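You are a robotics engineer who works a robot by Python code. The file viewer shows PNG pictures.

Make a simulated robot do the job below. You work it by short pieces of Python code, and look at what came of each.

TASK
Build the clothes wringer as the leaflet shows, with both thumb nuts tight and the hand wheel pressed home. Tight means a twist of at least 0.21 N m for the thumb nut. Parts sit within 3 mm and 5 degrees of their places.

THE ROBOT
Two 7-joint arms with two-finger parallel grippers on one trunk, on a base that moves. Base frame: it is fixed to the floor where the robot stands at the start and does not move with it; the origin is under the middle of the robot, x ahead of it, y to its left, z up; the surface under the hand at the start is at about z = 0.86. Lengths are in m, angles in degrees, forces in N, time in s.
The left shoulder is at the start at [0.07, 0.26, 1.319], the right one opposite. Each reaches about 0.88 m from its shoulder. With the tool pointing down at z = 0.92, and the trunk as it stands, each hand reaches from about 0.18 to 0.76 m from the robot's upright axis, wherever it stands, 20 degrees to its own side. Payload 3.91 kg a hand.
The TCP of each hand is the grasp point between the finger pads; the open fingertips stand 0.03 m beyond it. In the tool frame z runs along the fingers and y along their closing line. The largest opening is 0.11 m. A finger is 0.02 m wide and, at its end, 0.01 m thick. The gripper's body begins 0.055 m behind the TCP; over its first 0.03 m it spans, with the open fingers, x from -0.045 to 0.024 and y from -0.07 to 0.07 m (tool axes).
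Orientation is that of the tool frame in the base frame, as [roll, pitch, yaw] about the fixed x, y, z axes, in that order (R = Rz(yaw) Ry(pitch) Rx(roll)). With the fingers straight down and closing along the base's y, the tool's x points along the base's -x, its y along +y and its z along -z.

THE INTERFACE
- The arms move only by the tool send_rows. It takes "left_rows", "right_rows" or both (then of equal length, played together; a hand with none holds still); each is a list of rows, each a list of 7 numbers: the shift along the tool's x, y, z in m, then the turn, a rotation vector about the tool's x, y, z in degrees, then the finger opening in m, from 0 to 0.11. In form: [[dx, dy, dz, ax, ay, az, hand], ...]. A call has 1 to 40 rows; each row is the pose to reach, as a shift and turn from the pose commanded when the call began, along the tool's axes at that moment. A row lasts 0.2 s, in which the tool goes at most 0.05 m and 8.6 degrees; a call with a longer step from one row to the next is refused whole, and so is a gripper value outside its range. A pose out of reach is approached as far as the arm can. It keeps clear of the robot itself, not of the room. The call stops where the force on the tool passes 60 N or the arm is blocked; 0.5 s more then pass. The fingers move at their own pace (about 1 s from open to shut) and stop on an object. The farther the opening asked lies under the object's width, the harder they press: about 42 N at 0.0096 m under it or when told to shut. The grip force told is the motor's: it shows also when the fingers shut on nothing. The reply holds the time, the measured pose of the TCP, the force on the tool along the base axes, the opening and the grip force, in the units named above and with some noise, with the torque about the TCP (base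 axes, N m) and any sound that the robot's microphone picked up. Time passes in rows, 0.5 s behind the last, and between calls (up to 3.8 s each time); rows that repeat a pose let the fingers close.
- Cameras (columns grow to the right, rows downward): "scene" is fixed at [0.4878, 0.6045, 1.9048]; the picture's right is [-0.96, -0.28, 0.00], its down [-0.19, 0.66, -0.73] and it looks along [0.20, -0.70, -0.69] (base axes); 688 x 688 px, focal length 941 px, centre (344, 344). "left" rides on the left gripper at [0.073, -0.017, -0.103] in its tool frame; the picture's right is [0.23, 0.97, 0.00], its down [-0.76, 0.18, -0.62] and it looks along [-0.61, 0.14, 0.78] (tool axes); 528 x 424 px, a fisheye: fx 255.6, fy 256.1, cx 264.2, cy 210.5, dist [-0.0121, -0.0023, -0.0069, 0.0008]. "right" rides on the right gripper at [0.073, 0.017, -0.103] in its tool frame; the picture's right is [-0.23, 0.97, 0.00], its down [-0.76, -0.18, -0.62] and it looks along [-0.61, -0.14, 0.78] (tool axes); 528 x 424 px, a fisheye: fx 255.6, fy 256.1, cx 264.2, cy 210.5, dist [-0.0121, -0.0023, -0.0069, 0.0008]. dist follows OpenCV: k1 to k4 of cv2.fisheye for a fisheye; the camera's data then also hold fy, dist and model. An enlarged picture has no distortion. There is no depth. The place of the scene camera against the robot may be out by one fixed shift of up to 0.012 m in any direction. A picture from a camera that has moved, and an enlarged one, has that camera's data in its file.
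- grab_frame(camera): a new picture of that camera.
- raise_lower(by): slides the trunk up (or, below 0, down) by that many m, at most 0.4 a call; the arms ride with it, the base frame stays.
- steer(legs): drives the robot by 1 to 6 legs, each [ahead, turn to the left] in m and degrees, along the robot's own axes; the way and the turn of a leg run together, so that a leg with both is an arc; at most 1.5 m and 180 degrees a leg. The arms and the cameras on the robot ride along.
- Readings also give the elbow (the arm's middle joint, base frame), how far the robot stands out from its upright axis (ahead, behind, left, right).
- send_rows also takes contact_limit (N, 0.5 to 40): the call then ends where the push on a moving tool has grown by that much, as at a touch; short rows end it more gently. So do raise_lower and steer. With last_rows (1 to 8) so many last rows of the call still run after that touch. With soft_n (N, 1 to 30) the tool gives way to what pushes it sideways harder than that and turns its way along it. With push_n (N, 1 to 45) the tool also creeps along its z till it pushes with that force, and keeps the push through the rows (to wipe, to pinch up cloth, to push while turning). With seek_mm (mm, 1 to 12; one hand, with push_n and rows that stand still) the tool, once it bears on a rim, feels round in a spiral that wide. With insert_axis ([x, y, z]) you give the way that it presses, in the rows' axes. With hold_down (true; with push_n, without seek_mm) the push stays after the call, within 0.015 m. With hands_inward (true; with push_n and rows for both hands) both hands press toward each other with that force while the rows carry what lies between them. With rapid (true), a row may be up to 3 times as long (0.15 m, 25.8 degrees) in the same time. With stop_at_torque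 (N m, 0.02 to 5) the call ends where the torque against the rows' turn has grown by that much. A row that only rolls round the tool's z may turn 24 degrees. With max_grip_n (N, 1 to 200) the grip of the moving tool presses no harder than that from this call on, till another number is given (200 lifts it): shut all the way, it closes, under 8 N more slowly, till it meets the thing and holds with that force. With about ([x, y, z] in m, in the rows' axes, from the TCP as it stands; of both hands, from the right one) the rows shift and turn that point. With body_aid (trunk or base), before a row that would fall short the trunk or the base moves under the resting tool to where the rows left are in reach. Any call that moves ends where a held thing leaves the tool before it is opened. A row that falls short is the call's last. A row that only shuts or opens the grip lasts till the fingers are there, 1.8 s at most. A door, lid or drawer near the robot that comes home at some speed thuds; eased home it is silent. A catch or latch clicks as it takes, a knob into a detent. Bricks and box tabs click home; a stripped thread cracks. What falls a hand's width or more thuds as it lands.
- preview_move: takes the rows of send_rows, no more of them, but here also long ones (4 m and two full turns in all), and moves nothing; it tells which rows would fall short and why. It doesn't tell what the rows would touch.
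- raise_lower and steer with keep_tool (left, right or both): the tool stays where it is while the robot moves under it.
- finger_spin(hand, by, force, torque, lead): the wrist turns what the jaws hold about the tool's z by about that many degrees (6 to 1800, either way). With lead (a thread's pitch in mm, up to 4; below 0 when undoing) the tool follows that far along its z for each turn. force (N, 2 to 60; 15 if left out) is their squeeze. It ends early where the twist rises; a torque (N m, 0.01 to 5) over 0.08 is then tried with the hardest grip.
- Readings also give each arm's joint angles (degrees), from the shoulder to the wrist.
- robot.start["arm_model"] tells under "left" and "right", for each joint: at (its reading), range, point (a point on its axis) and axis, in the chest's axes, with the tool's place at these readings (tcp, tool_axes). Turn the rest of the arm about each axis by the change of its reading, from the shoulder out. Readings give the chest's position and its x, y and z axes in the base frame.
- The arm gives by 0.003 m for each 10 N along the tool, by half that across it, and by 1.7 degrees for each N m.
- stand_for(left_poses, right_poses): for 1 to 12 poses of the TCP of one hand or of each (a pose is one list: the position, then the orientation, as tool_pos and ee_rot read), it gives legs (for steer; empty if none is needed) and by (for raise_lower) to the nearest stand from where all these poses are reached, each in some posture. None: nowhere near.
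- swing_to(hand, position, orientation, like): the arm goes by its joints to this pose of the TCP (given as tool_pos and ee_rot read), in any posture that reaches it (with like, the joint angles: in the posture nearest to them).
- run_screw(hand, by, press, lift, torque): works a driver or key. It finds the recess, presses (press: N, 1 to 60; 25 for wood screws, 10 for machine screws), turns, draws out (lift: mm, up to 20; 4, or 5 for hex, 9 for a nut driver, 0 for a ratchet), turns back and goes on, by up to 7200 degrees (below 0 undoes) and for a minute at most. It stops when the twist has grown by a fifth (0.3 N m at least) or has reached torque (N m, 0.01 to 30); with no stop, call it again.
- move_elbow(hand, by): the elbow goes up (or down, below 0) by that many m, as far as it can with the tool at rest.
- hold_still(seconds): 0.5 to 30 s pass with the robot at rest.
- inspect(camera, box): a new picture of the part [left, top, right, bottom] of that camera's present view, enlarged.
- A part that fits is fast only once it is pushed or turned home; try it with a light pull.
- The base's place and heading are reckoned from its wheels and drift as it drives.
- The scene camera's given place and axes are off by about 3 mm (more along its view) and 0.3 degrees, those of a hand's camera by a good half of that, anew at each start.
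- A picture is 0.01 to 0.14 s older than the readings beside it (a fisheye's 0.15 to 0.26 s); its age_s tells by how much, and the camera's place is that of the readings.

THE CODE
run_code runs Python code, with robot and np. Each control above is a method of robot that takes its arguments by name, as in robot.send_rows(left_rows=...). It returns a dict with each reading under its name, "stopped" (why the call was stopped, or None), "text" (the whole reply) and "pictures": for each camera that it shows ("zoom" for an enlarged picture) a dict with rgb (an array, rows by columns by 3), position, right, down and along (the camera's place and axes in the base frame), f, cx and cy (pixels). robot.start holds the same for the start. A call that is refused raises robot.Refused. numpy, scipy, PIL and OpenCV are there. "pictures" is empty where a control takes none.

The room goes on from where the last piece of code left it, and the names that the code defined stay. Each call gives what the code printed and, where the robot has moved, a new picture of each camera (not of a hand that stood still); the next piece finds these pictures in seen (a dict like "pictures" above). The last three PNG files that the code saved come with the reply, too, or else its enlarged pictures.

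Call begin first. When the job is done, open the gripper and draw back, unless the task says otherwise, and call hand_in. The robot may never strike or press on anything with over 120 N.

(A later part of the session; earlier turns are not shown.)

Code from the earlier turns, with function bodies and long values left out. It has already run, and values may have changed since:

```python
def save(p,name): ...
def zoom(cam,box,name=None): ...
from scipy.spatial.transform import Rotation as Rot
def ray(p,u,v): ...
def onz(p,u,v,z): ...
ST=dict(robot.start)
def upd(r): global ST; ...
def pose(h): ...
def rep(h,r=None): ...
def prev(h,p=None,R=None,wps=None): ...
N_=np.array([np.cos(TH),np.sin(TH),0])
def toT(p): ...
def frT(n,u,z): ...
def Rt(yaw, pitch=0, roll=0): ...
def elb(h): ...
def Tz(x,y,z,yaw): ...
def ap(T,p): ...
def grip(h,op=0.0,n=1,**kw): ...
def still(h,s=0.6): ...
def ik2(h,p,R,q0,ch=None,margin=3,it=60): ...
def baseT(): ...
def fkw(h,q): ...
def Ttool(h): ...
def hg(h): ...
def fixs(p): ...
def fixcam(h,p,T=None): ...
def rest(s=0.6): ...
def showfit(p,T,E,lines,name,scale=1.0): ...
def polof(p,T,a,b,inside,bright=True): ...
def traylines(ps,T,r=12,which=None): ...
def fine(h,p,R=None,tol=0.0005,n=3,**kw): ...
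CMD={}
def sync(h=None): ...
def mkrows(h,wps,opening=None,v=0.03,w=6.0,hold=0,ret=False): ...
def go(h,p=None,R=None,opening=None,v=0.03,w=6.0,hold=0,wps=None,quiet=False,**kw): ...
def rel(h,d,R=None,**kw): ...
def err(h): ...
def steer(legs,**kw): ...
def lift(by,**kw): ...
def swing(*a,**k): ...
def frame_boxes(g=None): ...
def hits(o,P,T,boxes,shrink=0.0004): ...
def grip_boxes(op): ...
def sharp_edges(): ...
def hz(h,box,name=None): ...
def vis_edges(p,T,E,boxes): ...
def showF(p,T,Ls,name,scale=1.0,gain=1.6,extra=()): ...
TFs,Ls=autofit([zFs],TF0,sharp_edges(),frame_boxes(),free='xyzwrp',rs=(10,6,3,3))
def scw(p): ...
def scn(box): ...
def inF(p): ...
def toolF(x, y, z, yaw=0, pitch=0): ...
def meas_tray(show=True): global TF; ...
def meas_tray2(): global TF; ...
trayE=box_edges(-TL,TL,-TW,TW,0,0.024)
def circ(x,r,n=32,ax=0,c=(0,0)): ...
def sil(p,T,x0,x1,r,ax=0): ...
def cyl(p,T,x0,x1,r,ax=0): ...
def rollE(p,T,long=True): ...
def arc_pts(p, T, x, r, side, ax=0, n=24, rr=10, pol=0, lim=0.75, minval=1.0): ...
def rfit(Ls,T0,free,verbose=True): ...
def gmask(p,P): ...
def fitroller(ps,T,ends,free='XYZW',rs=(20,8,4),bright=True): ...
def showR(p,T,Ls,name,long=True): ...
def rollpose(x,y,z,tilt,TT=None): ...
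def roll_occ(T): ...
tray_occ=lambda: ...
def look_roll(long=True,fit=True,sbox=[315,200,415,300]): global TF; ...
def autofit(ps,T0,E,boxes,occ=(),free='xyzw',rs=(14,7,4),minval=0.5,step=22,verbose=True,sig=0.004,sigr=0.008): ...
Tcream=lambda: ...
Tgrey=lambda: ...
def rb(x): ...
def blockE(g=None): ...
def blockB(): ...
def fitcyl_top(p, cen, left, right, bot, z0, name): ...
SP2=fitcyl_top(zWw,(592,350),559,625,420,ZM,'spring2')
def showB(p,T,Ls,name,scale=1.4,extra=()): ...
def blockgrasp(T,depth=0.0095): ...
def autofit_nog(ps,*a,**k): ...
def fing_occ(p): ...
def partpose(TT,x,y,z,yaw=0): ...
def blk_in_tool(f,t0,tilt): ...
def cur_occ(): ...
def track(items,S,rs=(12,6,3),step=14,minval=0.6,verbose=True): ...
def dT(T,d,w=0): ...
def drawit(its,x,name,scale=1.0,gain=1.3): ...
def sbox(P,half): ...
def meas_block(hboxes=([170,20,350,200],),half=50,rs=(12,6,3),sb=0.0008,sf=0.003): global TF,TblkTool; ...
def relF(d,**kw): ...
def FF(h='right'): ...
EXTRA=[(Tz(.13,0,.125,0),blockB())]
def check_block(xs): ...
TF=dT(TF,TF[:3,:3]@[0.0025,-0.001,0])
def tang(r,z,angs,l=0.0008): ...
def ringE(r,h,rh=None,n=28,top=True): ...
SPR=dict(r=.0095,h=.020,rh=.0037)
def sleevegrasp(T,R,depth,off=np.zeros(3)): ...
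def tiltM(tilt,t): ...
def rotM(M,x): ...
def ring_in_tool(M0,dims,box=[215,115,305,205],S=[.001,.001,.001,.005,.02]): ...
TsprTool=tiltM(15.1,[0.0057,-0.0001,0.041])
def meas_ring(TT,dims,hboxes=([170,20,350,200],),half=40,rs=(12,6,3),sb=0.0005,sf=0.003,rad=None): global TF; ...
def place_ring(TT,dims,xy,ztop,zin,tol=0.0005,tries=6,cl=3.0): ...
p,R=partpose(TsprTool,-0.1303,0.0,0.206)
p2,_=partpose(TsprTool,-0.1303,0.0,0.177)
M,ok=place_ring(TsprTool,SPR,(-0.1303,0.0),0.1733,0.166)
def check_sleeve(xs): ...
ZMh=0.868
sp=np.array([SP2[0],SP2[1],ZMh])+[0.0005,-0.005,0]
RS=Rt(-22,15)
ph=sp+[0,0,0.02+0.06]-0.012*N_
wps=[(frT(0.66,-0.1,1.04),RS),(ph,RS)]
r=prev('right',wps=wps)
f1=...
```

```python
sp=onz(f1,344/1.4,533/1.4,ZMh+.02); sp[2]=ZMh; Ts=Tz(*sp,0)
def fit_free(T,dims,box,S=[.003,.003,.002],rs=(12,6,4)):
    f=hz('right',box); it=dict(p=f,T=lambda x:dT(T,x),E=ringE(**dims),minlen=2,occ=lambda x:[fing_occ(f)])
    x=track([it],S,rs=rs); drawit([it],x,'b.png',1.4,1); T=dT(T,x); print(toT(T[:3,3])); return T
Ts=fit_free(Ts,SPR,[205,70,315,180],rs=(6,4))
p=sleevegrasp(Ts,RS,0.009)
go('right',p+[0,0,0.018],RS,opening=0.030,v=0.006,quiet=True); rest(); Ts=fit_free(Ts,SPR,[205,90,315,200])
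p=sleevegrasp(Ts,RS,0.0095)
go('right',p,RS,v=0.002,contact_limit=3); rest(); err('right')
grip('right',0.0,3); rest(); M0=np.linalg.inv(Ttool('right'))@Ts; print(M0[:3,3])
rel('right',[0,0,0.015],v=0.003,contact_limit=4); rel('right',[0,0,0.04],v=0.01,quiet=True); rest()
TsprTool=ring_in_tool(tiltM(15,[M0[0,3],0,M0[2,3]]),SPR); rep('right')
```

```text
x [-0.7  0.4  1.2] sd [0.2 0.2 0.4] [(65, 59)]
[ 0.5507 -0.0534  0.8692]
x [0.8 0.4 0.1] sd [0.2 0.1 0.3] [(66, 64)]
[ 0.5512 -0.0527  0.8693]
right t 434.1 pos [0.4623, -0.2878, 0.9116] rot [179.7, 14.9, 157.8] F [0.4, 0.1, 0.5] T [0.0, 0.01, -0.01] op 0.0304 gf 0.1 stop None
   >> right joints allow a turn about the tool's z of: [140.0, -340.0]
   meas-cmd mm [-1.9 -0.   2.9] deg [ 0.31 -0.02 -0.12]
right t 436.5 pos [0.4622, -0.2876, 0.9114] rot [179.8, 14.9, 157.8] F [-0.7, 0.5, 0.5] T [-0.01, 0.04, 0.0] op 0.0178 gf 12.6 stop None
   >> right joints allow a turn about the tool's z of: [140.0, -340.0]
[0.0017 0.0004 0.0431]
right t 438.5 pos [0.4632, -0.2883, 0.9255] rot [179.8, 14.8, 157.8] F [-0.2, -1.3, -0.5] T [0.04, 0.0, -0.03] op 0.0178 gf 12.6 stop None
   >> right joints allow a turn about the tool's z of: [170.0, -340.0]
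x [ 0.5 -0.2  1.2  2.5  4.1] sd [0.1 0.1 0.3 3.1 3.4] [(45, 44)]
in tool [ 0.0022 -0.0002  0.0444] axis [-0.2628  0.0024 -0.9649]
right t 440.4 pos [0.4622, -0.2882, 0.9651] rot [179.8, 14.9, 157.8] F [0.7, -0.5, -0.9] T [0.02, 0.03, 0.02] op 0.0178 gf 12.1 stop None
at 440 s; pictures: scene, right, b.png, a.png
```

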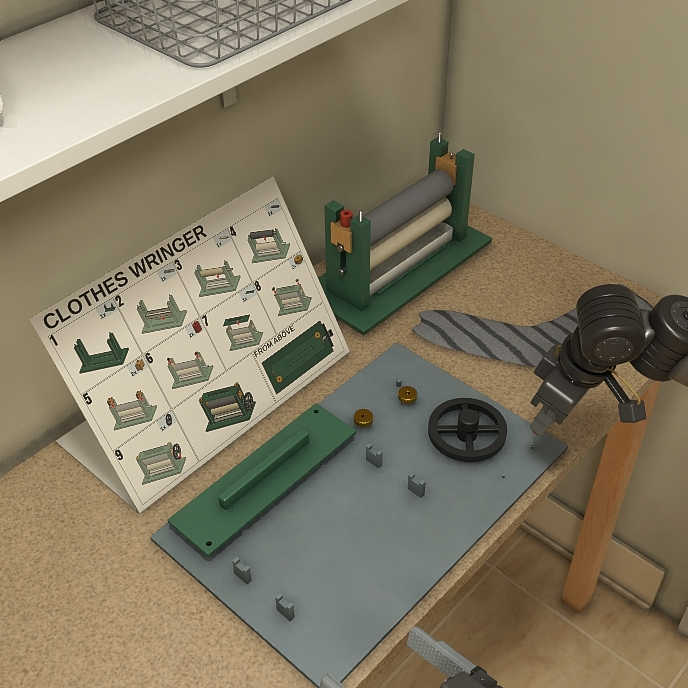

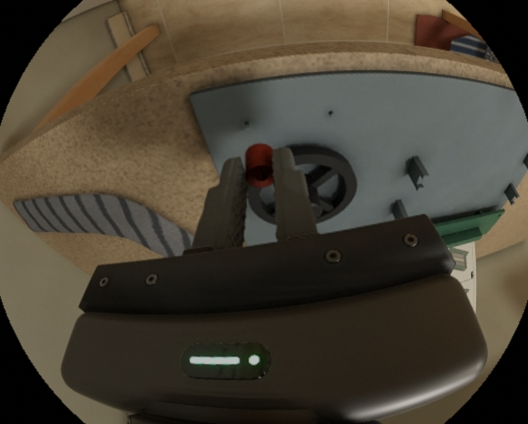

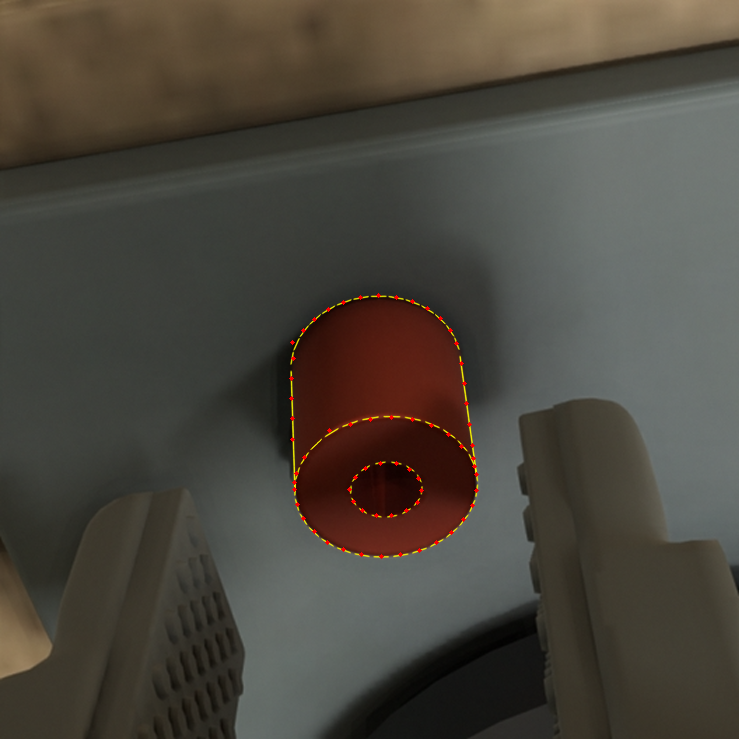

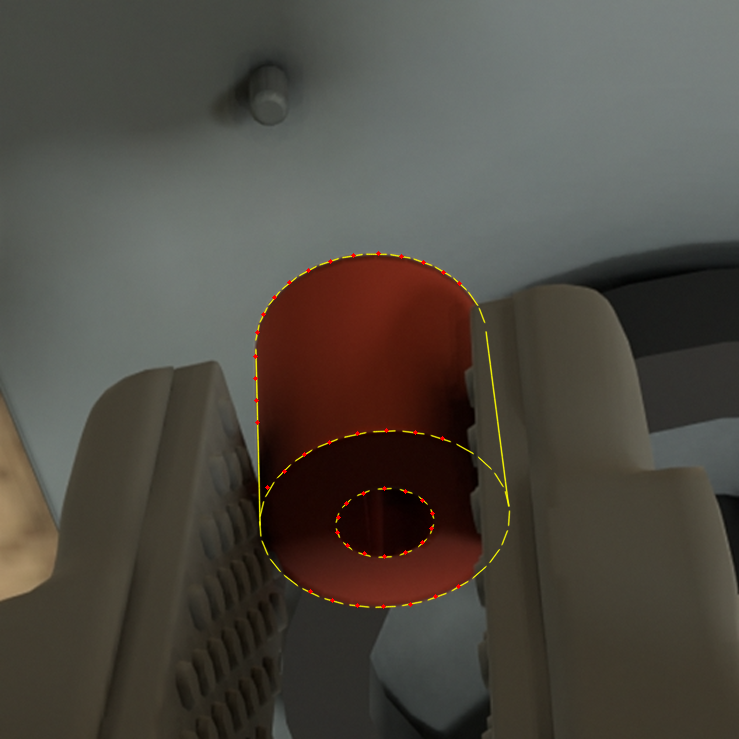

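```python
TsprTool=tiltM(15.0,[0.0021,-0.0001,0.044])
dn=0.225-baseT()[0][0]
p,R=partpose(TsprTool,0.125,-0.02-dn,0.212); p1=p-0.03*N_;p1[2]=1.03
wps=[(CMD['right'][0]+[0,0,0.02],None),(p1,R),(p,R)]
r=prev('right',wps=wps)
if 'every row' in r['text']:
    go('right',wps=wps,v=0.02); elb('right')
    steer([[dn-0.08,0]]); print(inF(pose('right')[0])); steer([[0.08,0]],contact_limit=5); rep('right')
    M,_=meas_ring(TsprTool,SPR,hboxes=([170,20,350,200],[400,0,528,150]),rs=(20,10,5,3),sb=0.0002)
```

```text
every row is in reach
right t 445.4 pos [0.4276, -0.6297, 1.1177] rot [-180.0, 15.0, 152.2] F [-0.4, -0.3, -0.5] T [0.02, 0.02, -0.01] op 0.0178 gf 12.4 stop None
   >> right joints allow a turn about the tool's z of: [340.0, -250.0]
right elbowT [ 0.3405 -0.2807  1.2084] q [50.7, 12.6, 25.3, 61.8, -34.1, -100.5, 9.2]
(array([0.1444, 0.0676]), -24.4) None [0.718, 0.284, 0.561, 0.516]
[ 0.1141 -0.1123  0.2552]
(array([0.2266, 0.0702]), -24.4) None [0.719, 0.284, 0.561, 0.516]
right t 450.9 pos [0.6715, -0.7383, 1.1158] rot [-180.0, 15.0, 152.4] F [0.9, 0.0, 0.6] T [0.0, -0.01, 0.01] op 0.0178 gf 12.2 stop None
x [ 2.4  1.1  0.1 -6.2  0.2 -0.   0.2] sd [0.1 0.1 0.2 1.1 0.1 0.1 0.2] [(49, 47), (41, 40), (51, 51), (15, 15)]
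part in frame [112.3 -23.  211.3] rot [-0.   -0.    0.48]
at 451 s; pictures: scene, right, left, a.png, c.png
```

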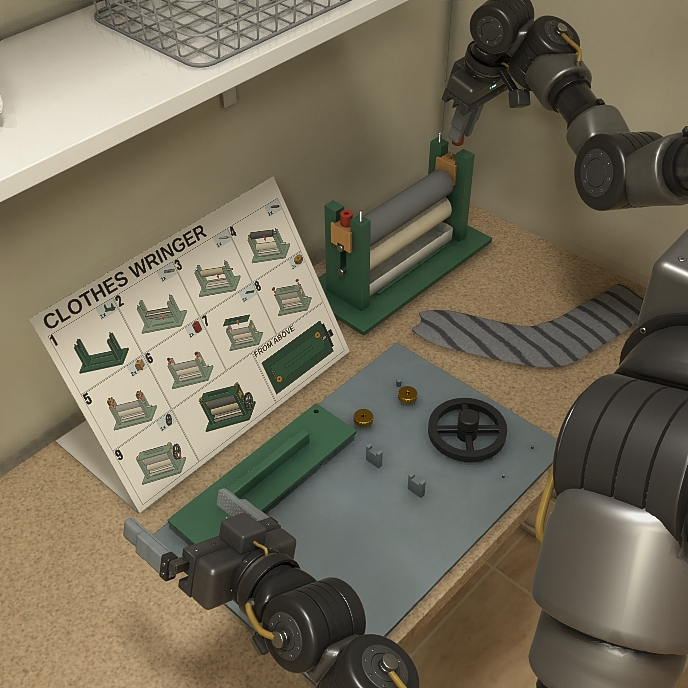

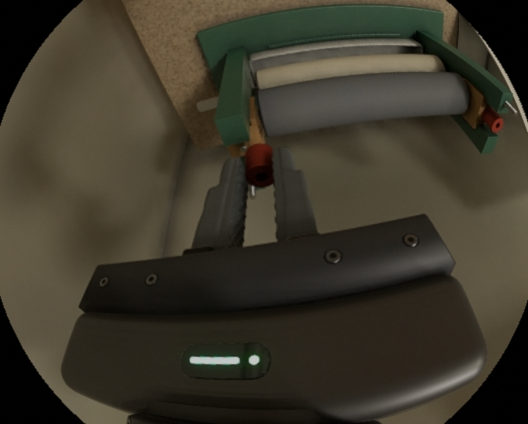

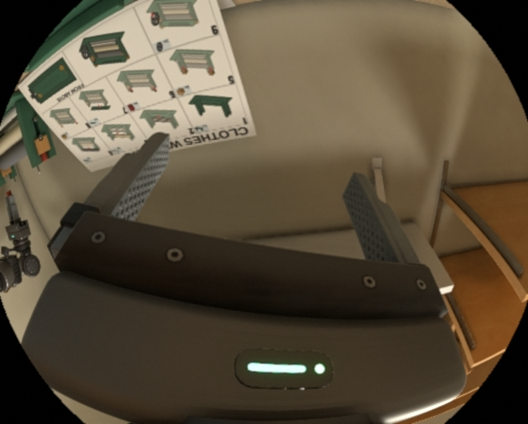

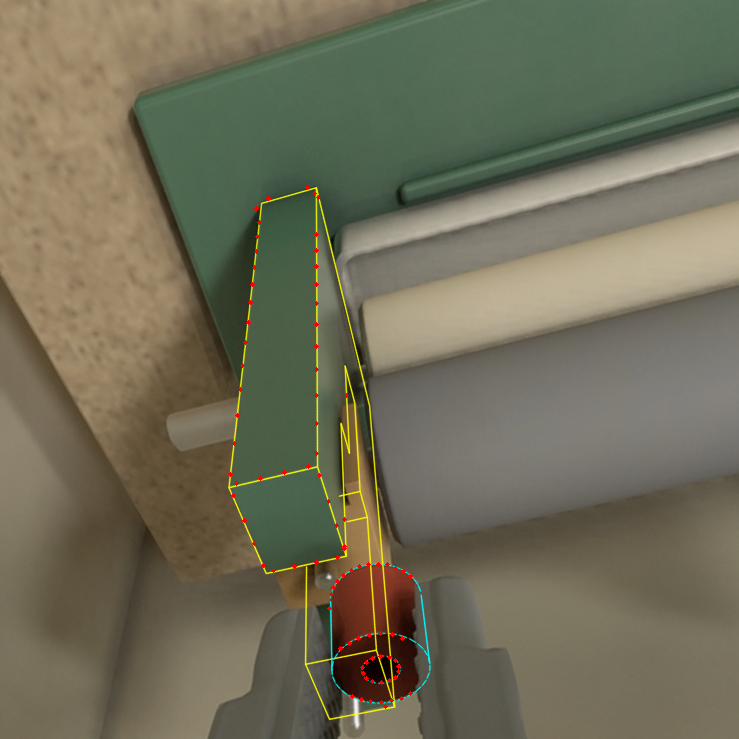

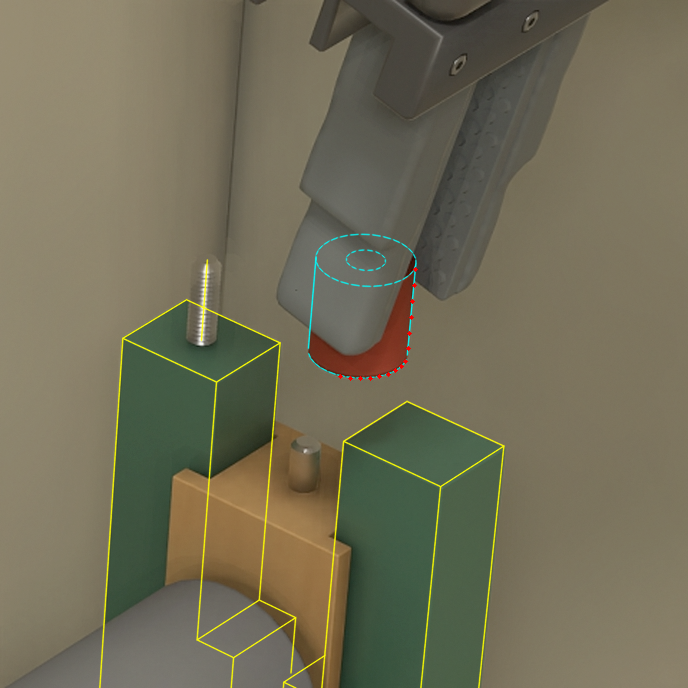

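```python
p,R=partpose(TsprTool,0.13,0.0,0.205); p2,_=partpose(TsprTool,0.13,0.0,0.177)
go('right',p,R,v=0.005,contact_limit=4,quiet=True); rest(); go('right',p2,R,v=0.003,contact_limit=3); rest(); err('right')
M,ok=place_ring(TsprTool,SPR,(0.1299,0.0),0.173,0.166); print(ok)
```

```text
right t 455.4 pos [0.6826, -0.7646, 1.0811] rot [180.0, 14.9, 151.9] F [0.2, -0.1, -0.6] T [0.01, -0.01, -0.01] op 0.0178 gf 12.7 stop None
   >> right joints allow a turn about the tool's z of: [260.0, -230.0]
   meas-cmd mm [-0.9 -0.1  0.1] deg [ 0.   -0.   -0.02]
x [-0.5 -0.  -0.7  0.8  0.2 -0.   0.1] sd [0.4 0.3 0.3 3.3 0.1 0.1 0.2] [(63, 60), (34, 33), (12, 9)]
part in frame [130.3  -0.6 177.7] rot [-0.    0.   -0.07]
x [-0.1  0.4  1.   1.5  0.3 -0.1  0.1] sd [0.4 0.4 0.3 3.3 0.1 0.1 0.2] [(62, 61), (35, 33), (14, 14)]
part in frame [129.7   0.5 176.9] rot [-0.    0.   -0.15]
right t 460.2 pos [0.6824, -0.7643, 1.0705] rot [180.0, 15.0, 151.9] F [0.2, 0.2, 0.0] T [-0.04, 0.01, 0.0] op 0.0178 gf 11.8 stop None
   F frame [-0.3  0.1  0. ] T frame [ 0.01 -0.04  0.  ]
x [-0.5  0.2 -0.2  0.4  0.2 -0.   0.1] sd [0.3 0.3 0.2 3.  0.1 0.1 0.2] [(67, 65), (27, 26), (7, 7)]
part in frame [130.3  -0.3 166.1] rot [ 0.    0.   -0.18]
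True
at 460 s; pictures: scene, right, a.png, c.png
```

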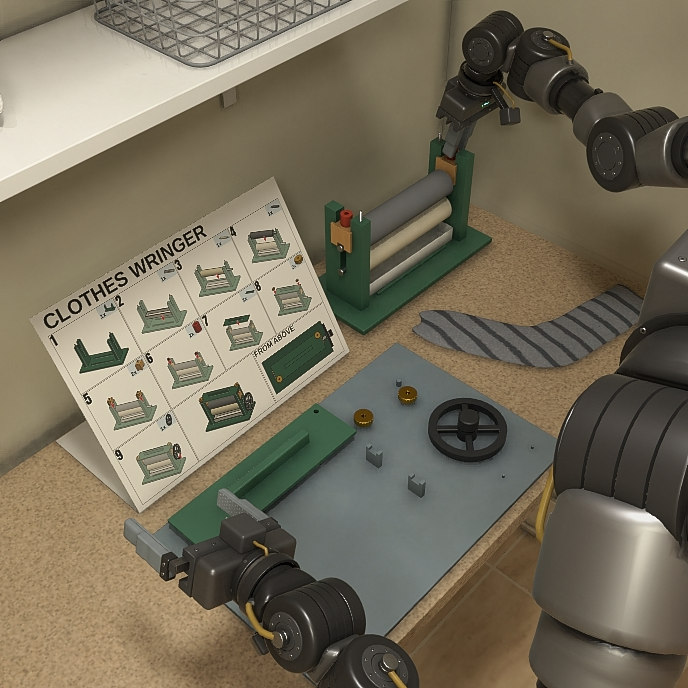

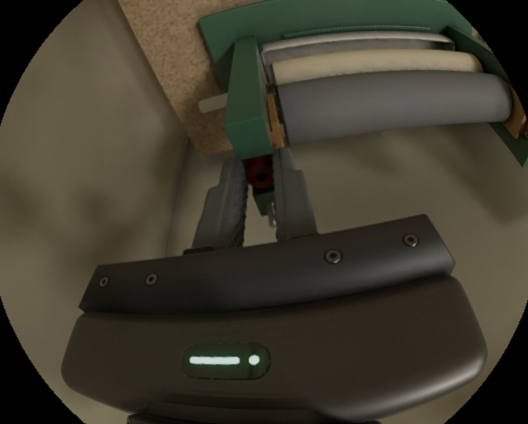

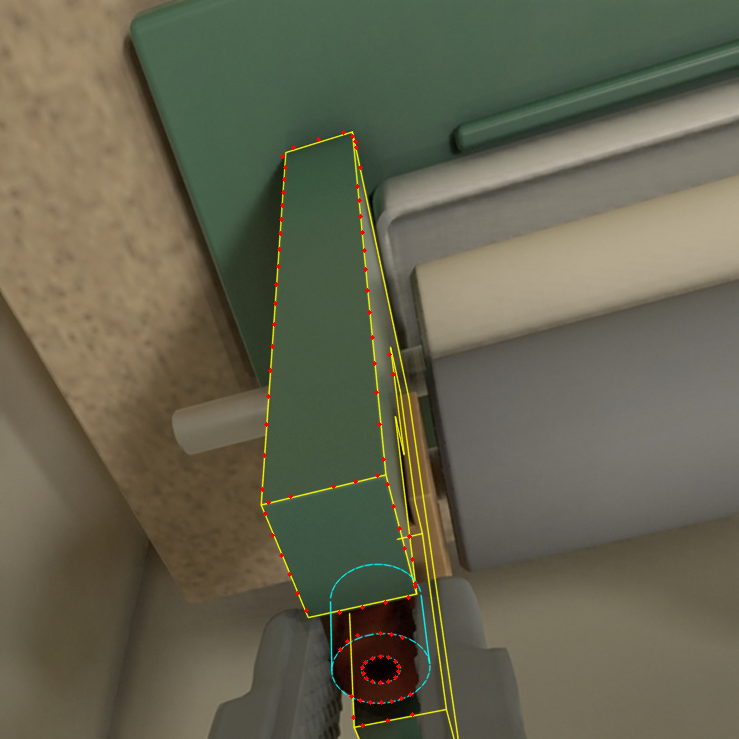

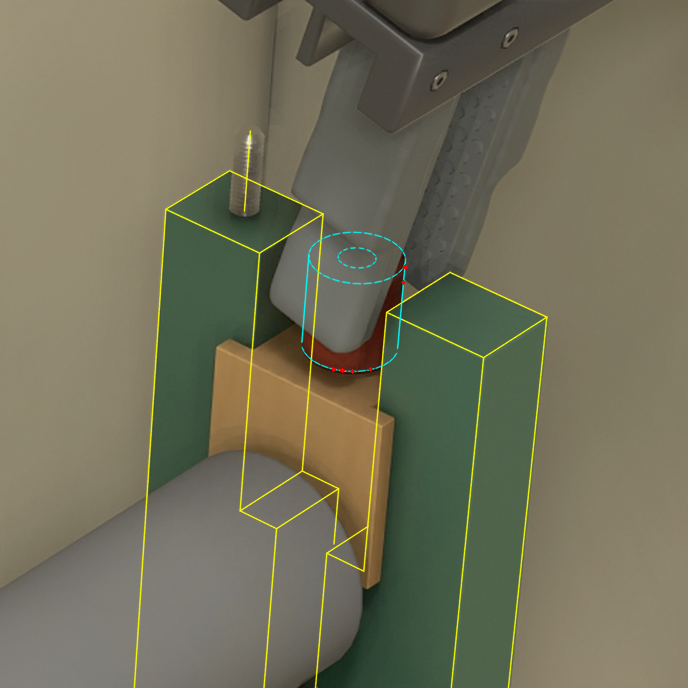

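```python
r=relF([0,0,-0.005],v=0.001,contact_limit=3); still('right'); FF(); print(inF((Ttool('right')@TsprTool)[:3,3]))
grip('right',0.030,2)
relF([0,0,0.045],v=0.006,contact_limit=4); rest()
check_sleeve(1)
EXTRA.append((Tz(.13,0,.1637,0),[((-.0095,-.0095,0),(.0095,.0095,.02))]))
w1=hz('right',[100,60,260,250],'a.png'); w2=scn([420,0,500,80]); save(w2,'b.png')
```

```text
right t 461.8 pos [0.6841, -0.7628, 1.0677] rot [180.0, 15.0, 151.9] F [0.4, -0.2, 0.1] T [0.0, 0.03, -0.04] op 0.0178 gf 12.2 stop stopped in row 5 (right hand): the force on the tool changed by as much as was asked; the commanded pose now lies on the row's line, as far along as the tool got
   >> right joints allow a turn about the tool's z of: [260.0, -220.0] | stopped in row 5 (right hand): the force on the tool changed by as much as was asked; the commanded pose now lies on the row's line, as far along as the tool got
right t 462.4 pos [0.6841, -0.7629, 1.0676] rot [180.0, 15.0, 151.9] F [-1.3, 0.5, 1.4] T [0.02, 0.0, 0.03] op 0.0178 gf 12.3 stop None
   F frame [ 0.2 -1.4  1.4] T frame [-0.01  0.02  0.03]
[0.1282 0.0007 0.1633]
right t 463.1 pos [0.6843, -0.7629, 1.0674] rot [180.0, 15.0, 151.9] F [0.5, -0.5, 0.4] T [0.02, -0.03, 0.03] op 0.0298 gf 0.2 stop None
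   >> right joints allow a turn about the tool's z of: [260.0, -220.0]
right t 465.6 pos [0.6859, -0.7633, 1.1125] rot [180.0, 15.0, 151.9] F [-0.2, 0.1, -1.0] T [0.01, -0.01, 0.02] op 0.0298 gf 0.1 stop None
   >> right joints allow a turn about the tool's z of: [260.0, -230.0]
x [1.  0.4 0.7] sd [0.1 0.7 0.4] [(56, 53)]
sleeve in frame [129.2   0.7 164.2]
at 466 s; pictures: scene, right, c.png, a.png, b.png
```

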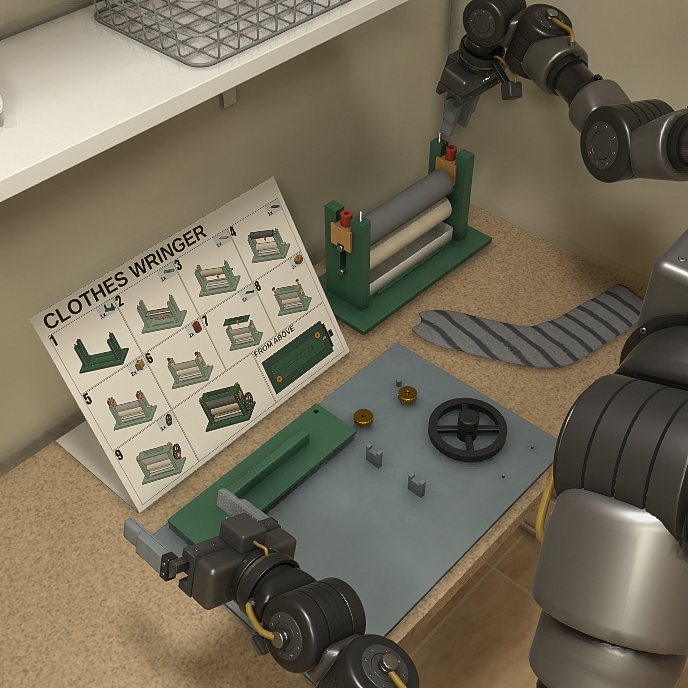

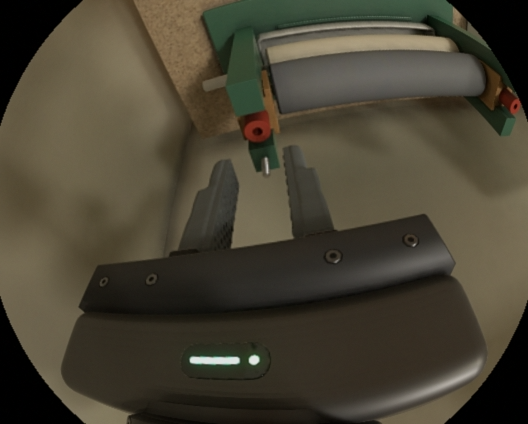

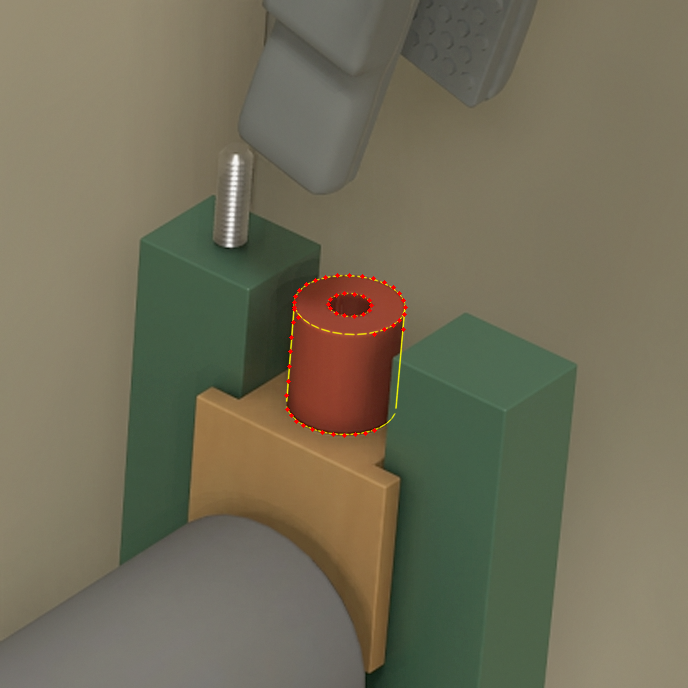

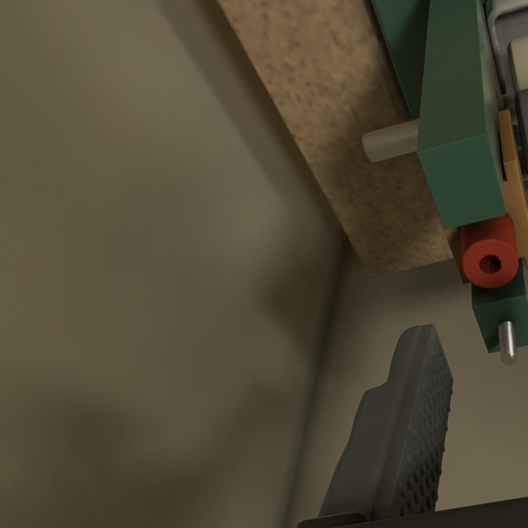

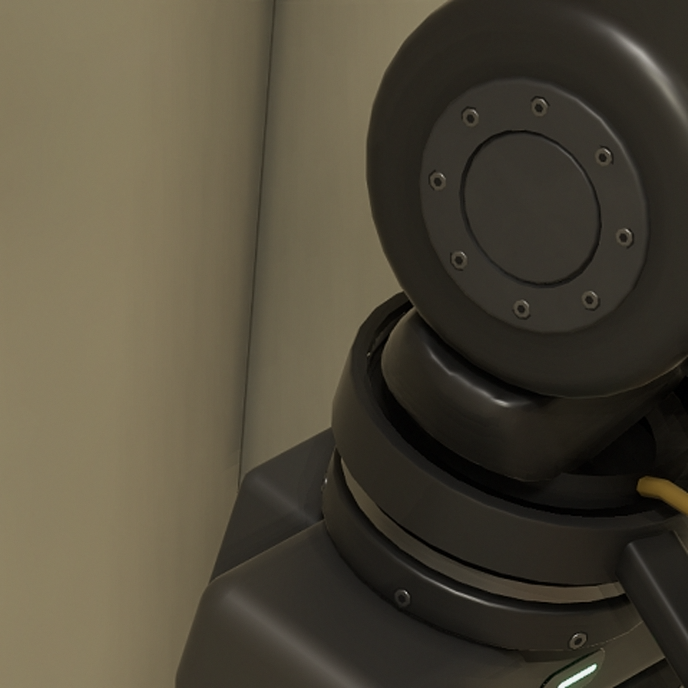

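```python
def vline(obs):
    A=[];b=[]
    for p,u,v in obs:
        o,d=ray(p,u,v); n=np.array([-d[1],d[0]]);n/=np.linalg.norm(n);A.append(n);b.append(n@o[:2])
    return np.linalg.lstsq(np.array(A),np.array(b),rcond=None)[0]
c=vline([(w1,345,245),(w1,290,515),(w2,274,5),(w2,239,485)]); print('corner',inF([c[0],c[1],1]),toT([c[0],c[1],0]))
print('table edge',inF(onz(w1,218,0,TF[2,3])),inF(onz(w1,362,268,TF[2,3])),'back',inF(onz(w1,440,261,TF[2,3])),'tip',inF(onz(w1,366,148,TF[2,3]+.0776)))
print('frame T',toT(TF[:3,3]))
steer([[-0.10,0]]); 
p=CMD['right'][0]-0.03*N_; p[2]=1.04; go('right',p,v=0.02,quiet=True)
steer([[0.0,38]]); print(toT(pose('right')[0]))
pl=frT(0.795,0.232,1.0)
for zz_ in(0.92,1.0):
    q,e,pts=ik2('right',[pl[0],pl[1],zz_],Rt(-27+90),ST['right_joint angles']);print(q.round(0),round(e,4),toT(pts[3]))
```

```text
corner [0.2856 0.1406 0.1388] [ 1.0951 -0.5444  0.    ]
table edge [ 0.245  -0.0534  0.    ] [0.2443 0.1081 0.    ] back [0.1874 0.1174 0.    ] tip [ 0.1827 -0.0012  0.0776]
frame T [ 0.9631 -0.2547  0.8612]
(array([0.1274, 0.0685]), -24.2) None [0.743, 0.284, 0.561, 0.534]
(array([0.125 , 0.0679]), -4.9) stopped in leg 1: the force on the tool passed its limit at 63 N (the readings are from after the stop); the commanded pose is now the measured one [0.697, 0.284, 0.561, 0.551]
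[ 0.9257 -0.1572  1.0396]
[ 61. -14.  -7.   5.   0. -66. -53.] 0.0206 [0.5388 0.0437 1.2134]
[ 63. -10. -12.  18. -34. -79. -21.] 0.0 [0.5793 0.039  1.2728]
at 477 s; hardest force stop 63 N; pictures: scene, right, left
```

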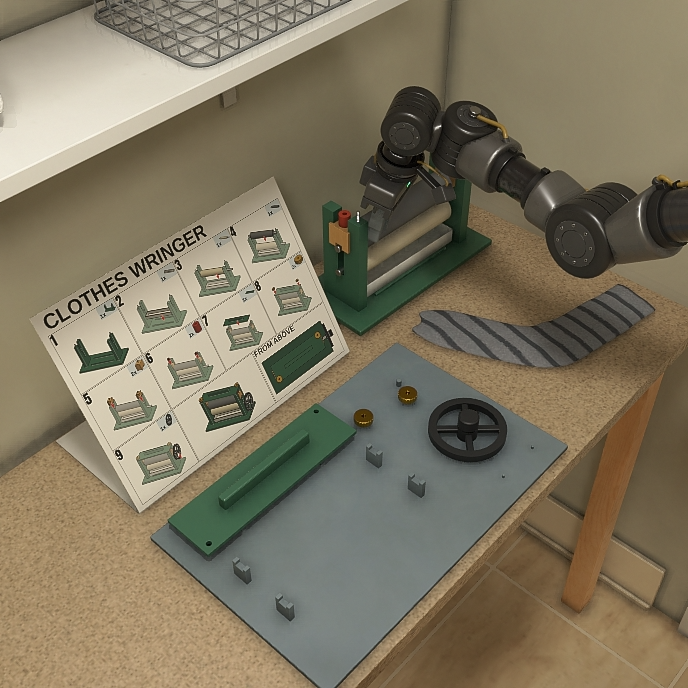

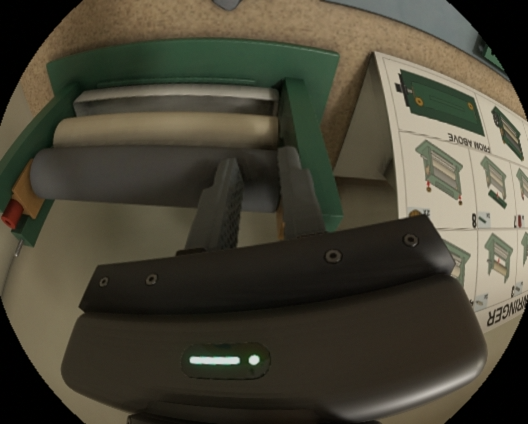

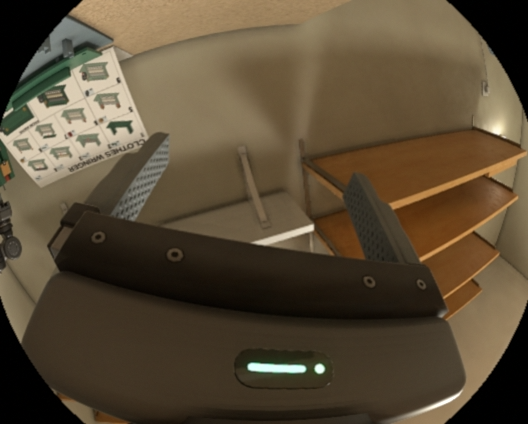

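```python
still('right'); print(inF(pose('right')[0]))
relF([0.02,-0.01,0.0],v=0.005,contact_limit=5)
relF([0.0,-0.08,0.0],v=0.01,contact_limit=5); rest(); elb('right'); print(toT(pose('right')[0]))
zF2=zoom('scene',[305,125,515,335]); zF2s=fixs(zF2)
showF(zF2s,TFs,[],'c.png',gain=1.2,scale=1.4)
```

```text
right t 477.7 pos [0.7612, -0.5498, 1.0395] rot [-177.7, 13.8, 171.0] F [-1.6, -1.0, 1.4] T [-0.06, 0.0, 0.01] op 0.0239 gf 0.0 stop None
[-0.0963 -0.0403  0.1783]
right t 478.5 pos [0.7601, -0.5509, 1.0389] rot [-177.4, 13.5, 171.0] F [-2.6, -2.2, -0.6] T [-0.09, 0.12, 0.06] op 0.0297 gf 0.1 stop stopped in row 2 (right hand): the force on the tool changed by as much as was asked; the commanded pose now lies on the row's line, as far along as the tool got
   >> right joints allow a turn about the tool's z of: [340.0, -300.0] | stops so far: 1, the hardest at 63 N | stopped in row 2 (right hand): the force on the tool changed by as much as was asked; the commanded pose now lies on the row's line, as far along as the tool got
right t 480.6 pos [0.7576, -0.5503, 1.0388] rot [-177.1, 13.6, 170.8] F [-0.9, -2.2, -1.1] T [-0.03, 0.07, 0.01] op 0.0293 gf 0.0 stop stopped in row 1 (right hand): the force on the tool changed by as much as was asked; the commanded pose now lies on the row's line, as far along as the tool got
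   >> right joints allow a turn about the tool's z of: [340.0, -300.0] | stops so far: 1, the hardest at 63 N | stopped in row 1 (right hand): the force on the tool changed by as much as was asked; the commanded pose now lies on the row's line, as far along as the tool got
right elbowT [ 0.5798 -0.1364  1.1787] q [44.6, 13.3, 13.9, 58.4, 26.4, -90.7, -41.2]
[ 0.9227 -0.1592  1.0387]
at 481 s; pictures: scene, right, c.png
```

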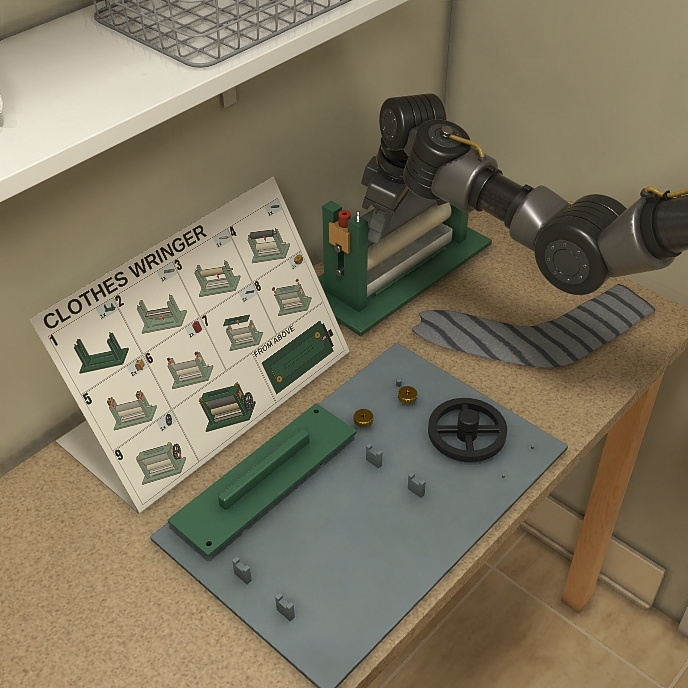

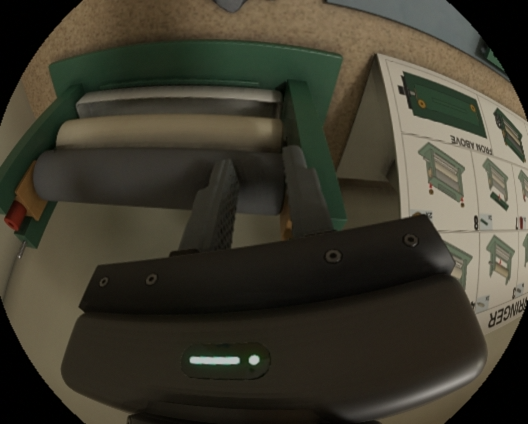

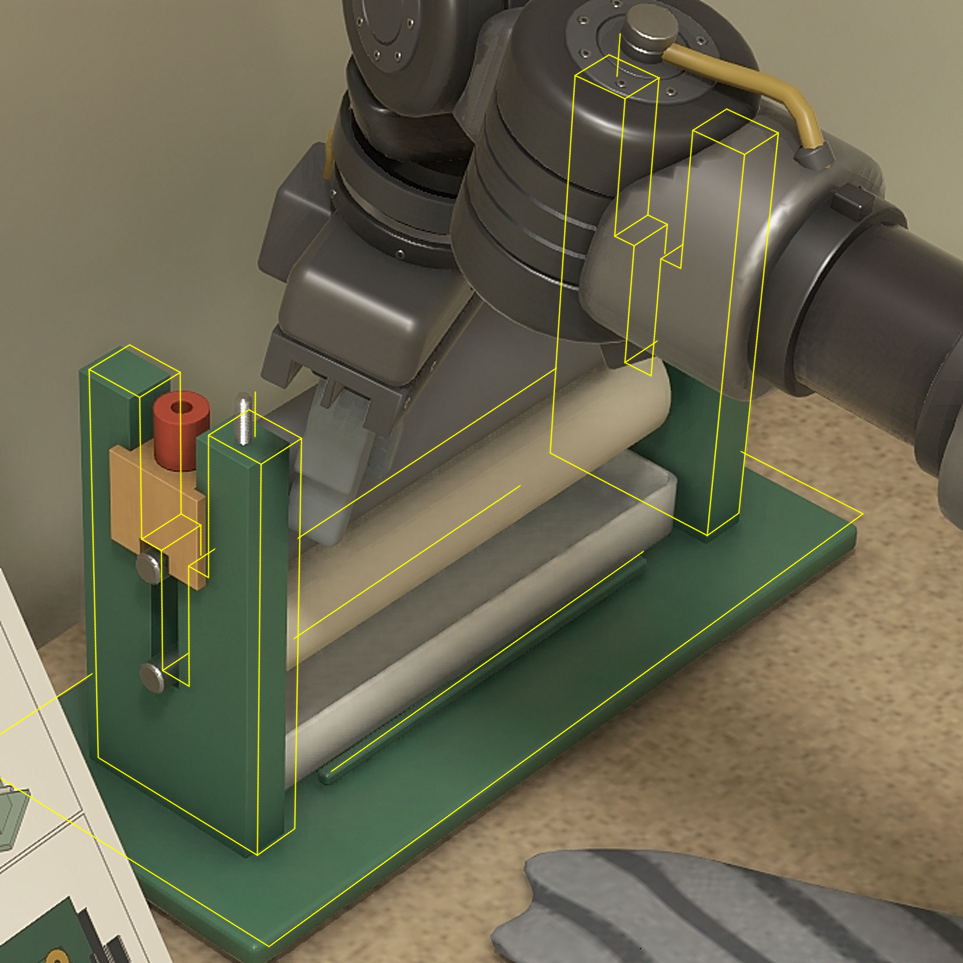

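```python
r=grip('right',0.006,2); print(r['text']); still('right'); sync()
relF([0.012,-0.008,0.003],v=0.003,contact_limit=10); still('right'); elb('right')
```

```text
right t 483.1 pos [0.7626, -0.5488, 1.0382] rot [-177.7, 13.6, 170.9] F [0.7, -0.1, -0.3] T [-0.03, 0.01, -0.01] op 0.0056 gf 0.1 stop None
   >> right joints allow a turn about the tool's z of: [340.0, -300.0] | stops so far: 1, the hardest at 63 N
time_s: 483.1
left_tool_pos: [0.6488, 0.3012, 1.0773]
left_ee_rot: [112.0, 65.9, 99.8]
left_force: [-0.6, 0.2, -0.1]
left_mean force: [0.02, -0.14, -0.04]
left_ft_torque: [-0.03, 0.01, -0.02]
left_opening: 0.11
left_gripper_force: 0.0
left_joint angles: [-17.5, 36.9, -16.1, 121.8, 18.1, -20.4, 3.7]
left_elbow: [0.1933, 0.4828, 1.1147]
right_tool_pos: [0.7626, -0.5488, 1.0382]
right_ee_rot: [-177.7, 13.6, 170.9]
right_force: [0.7, -0.1, -0.3]
right_mean force: [-0.53, -0.69, 0.24]
right_ft_torque: [-0.03, 0.01, -0.01]
right_opening: 0.0056
right_gripper_force: 0.1
right_joint angles: [44.9, 13.1, 14.3, 58.0, 26.1, -90.8, -41.3]
right_elbow: [0.4624, -0.3803, 1.1779]
right joints allow a turn about the tool's z of: [340.0, -300.0]
trunk travel left (down, up): [-0.928, 0.012]
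robot x, y, heading: [0.1421, 0.0057, -4.9]
stands out: [0.697, 0.284, 0.561, 0.55]
chest position: [0.144, 0.0053, 1.4172]
chest axes: [[0.9958, -0.0915, -0.0002], [0.0915, 0.9958, 0.0], [0.0002, 0.0, 1.0]]
stops so far: 1, the hardest at 63 N
right t 483.7 pos [0.7626, -0.5488, 1.0382] rot [-177.7, 13.6, 170.9] F [0.8, 0.4, -0.1] T [0.02, 0.0, 0.03] op 0.0056 gf 0.0 stop None
right t 485.1 pos [0.7477, -0.5554, 1.0414] rot [-177.7, 13.6, 170.9] F [0.3, -0.4, -0.2] T [0.01, -0.01, 0.01] op 0.0056 gf 0.0 stop None
   >> right joints allow a turn about the tool's z of: [340.0, -250.0] | stops so far: 1, the hardest at 63 N
right t 485.7 pos [0.7479, -0.5553, 1.0415] rot [-177.7, 13.6, 170.9] F [0.5, 0.0, 0.5] T [-0.02, 0.01, 0.01] op 0.0056 gf 0.1 stop None
right elbowT [ 0.5714 -0.1437  1.1715] q [43.0, 13.8, 14.7, 61.7, 26.3, -93.1, -42.1]
at 486 s; pictures: scene, right
```

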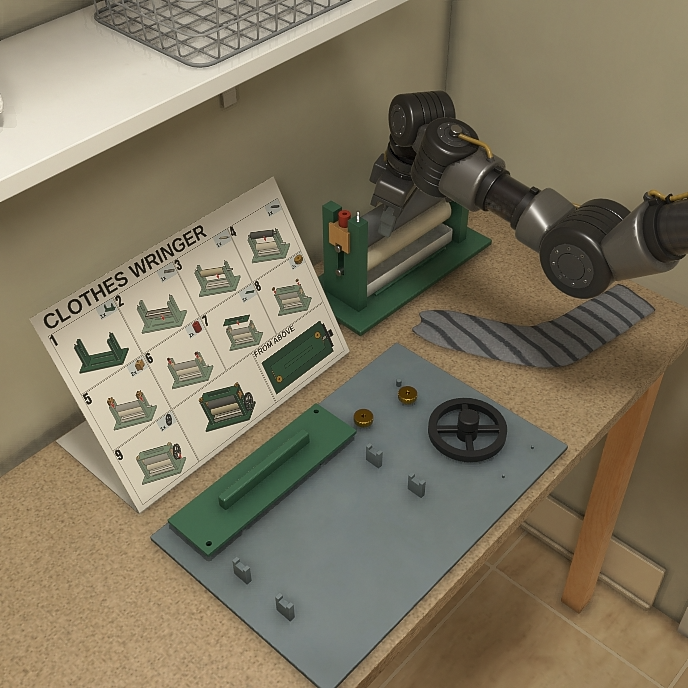

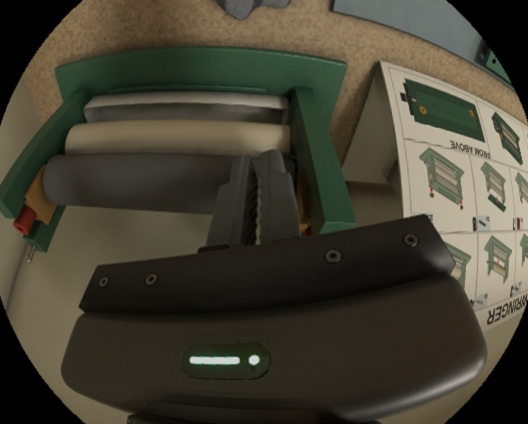

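```python
HELD={'right':[], 'left':[]}   # extra (point in tool frame, radius)
def body_pts():
    P=[]
    for h in('left','right'):
        T=Ttool(h); op=ST[h+'_opening']
        for t,r in [((0,op/2+.005,.022),.014),((0,-op/2-.005,.022),.014),((0,op/2+.008,-.015),.016),((0,-op/2-.008,-.015),.016),((0,.045,-.075),.035),((0,-.045,-.075),.035),((-.01,0,-.09),.04),((.08,CAMY[h],-.115),.025),((0,0,-.14),.045)]+HELD[h]: P.append((ap(T,t),r,h))
        pts=fkw(h,ST[h+'_joint angles'])[2]
        for a,b,r in[(1,3,.07),(3,4,.055),(4,5,.05)]:
            for s in(0.25,.5,.75,1): P.append((pts[a]*(1-s)+pts[b]*s,r,h))
    return P
CAMY={'left':-.017,'right':.017}
def boxd(p,lo,hi): return np.linalg.norm(np.maximum(np.maximum(np.array(lo)-p,p-np.array(hi)),0))
def room(p):
    t=toT(p); f=inF(p); d={}
    d['frame']=min(boxd(f,(-.15,-.045,0),(.15,.045,.215)),boxd(f,(.14,-.06,.02),(.225,.06,.135)))
    d['rwall']=t[1]+0.54; d['bwall']=1.09-t[0]
    d['shelf']=boxd(t,(.86,-.155,1.40),(1.2,.9,1.65))
    d['table']=boxd(t,(.51,-.54,.75),(1.1,.9,.868))
    d['parts']=boxd(t,(.53,-.12,.86),(.85,.40,.91))
    d['leaflet']=min(boxd(t,(.895+.05*k,-.045,.86),(1.1,.41,.86+.073*(k+1))) for k in range(3))
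    return d
def sweep(legs):
    x,y,h=ST['robot x, y, heading']; P=body_pts(); c0=np.array([x,y,0]); c=c0.copy(); a=0; worst={}
    for L,A in legs:
        n=int(max(abs(L)/0.02,abs(A)/1.5))+1
        for i in range(n):
            a+=A/n; c=c+L/n*np.array([np.cos(np.radians(h+a)),np.sin(np.radians(h+a)),0]); R=Rot.from_euler('z',a,degrees=True).as_matrix()
            for p,r,hd in P:
                for k,v in room(c+R@(p-c0)).items(): worst[k]=min(worst.get(k,9),v-r)
    return worst
def steer(legs,margin=0.015,**kw):
    if 'keep_tool' not in kw:
        w=sweep(legs); print('sweep',{k:round(float(v),3) for k,v in w.items()}); assert min(w.values())>margin,'too near'
    r=upd(robot.steer(legs=[[float(a),float(b)] for a,b in legs],**kw)); rest(0.5); sync(); print(baseT(),r['stopped'],ST['stands out']); assert not r['stopped']; return r
steer([[-0.14,0]],margin=-0.02,contact_limit=10)
go('right',frT(0.72,-0.20,1.0),Rt(0,12),opening=0.03,v=0.02); rest(); elb('right')
zF2=zoom('scene',[305,125,515,335]); zF2s=fixs(zF2)
def built_occ(T): return [(T@a,b) for a,b in EXTRA]+[roll_occ(T@Tz(0,0,.0776,0)),roll_occ(T@Tz(0,0,.1256,0)),(T,[((-.119,-.028,.012),(.119,.028,.037))])]
T0=TFs@Tz(-0.003,0.0,0,-0.4)
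Tn,Ls=autofit([zF2s],T0,sharp_edges(),frame_boxes(),occ=built_occ(T0),free='xyw',rs=(10,6,3,3),sig=0.01,sigr=0.03); print(np.linalg.inv(TFs)@Tn)
def show_all(p,T,name,scale=1.4):
    ex=[(T@Tz(0,0,.0776,0),rollE(p,T@Tz(0,0,.0776,0)),(255,0,0)),(T@Tz(0,0,.1256,0),rollE(p,T@Tz(0,0,.1256,0),False),(255,0,0)),(T@Tz(0,0,.012,0),trayE,(0,255,255))]
    for s in(-1,1): ex+=[(T@Tz(s*.13,0,.1255,0),vis_edges(p,T@Tz(s*.13,0,.1255,0),blockE(),blockB()),(0,255,255)),(T@Tz(s*.13,0,.1637,0),ringE(**SPR)(p,T@Tz(s*.13,0,.1637,0)),(255,255,255))]
    showF(p,T,[],name,gain=1.2,scale=scale,extra=ex)
show_all(zF2s,Tn,'c.png',1.6)
```

```text
sweep {'frame': -0.001, 'rwall': 0.241, 'bwall': 0.16, 'shelf': 0.126, 'table': 0.138, 'parts': 0.112, 'leaflet': 0.115}
(array([-0.0088,  0.0162]), -5.1) None [0.684, 0.284, 0.561, 0.558]
right t 491.0 pos [0.5564, -0.498, 1.0001] rot [-179.8, 12.0, 180.0] F [-0.2, -0.6, 0.1] T [0.01, 0.03, 0.0] op 0.0303 gf 0.0 stop None
   >> right joints allow a turn about the tool's z of: [270.0, -210.0] | stops so far: 1, the hardest at 63 N
right elbowT [ 0.3906 -0.1911  1.1185] q [31.6, 9.7, 17.5, 76.3, 24.0, -99.1, -48.5]
pose [ 0.7601 -0.6461  0.8644] [  -0.25   -0.17 -118.34] shift [ -0.2   0.9 -11. ] sd [0.1 0.2 0.7] n 113 inl 113 med 0.44
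[[ 0.9998  0.018   0.     -0.0037]
 [-0.018   0.9998  0.     -0.0006]
 [-0.     -0.      1.     -0.    ]
 [ 0.      0.      0.      1.    ]]
at 492 s; pictures: scene, right, left, c.png
```

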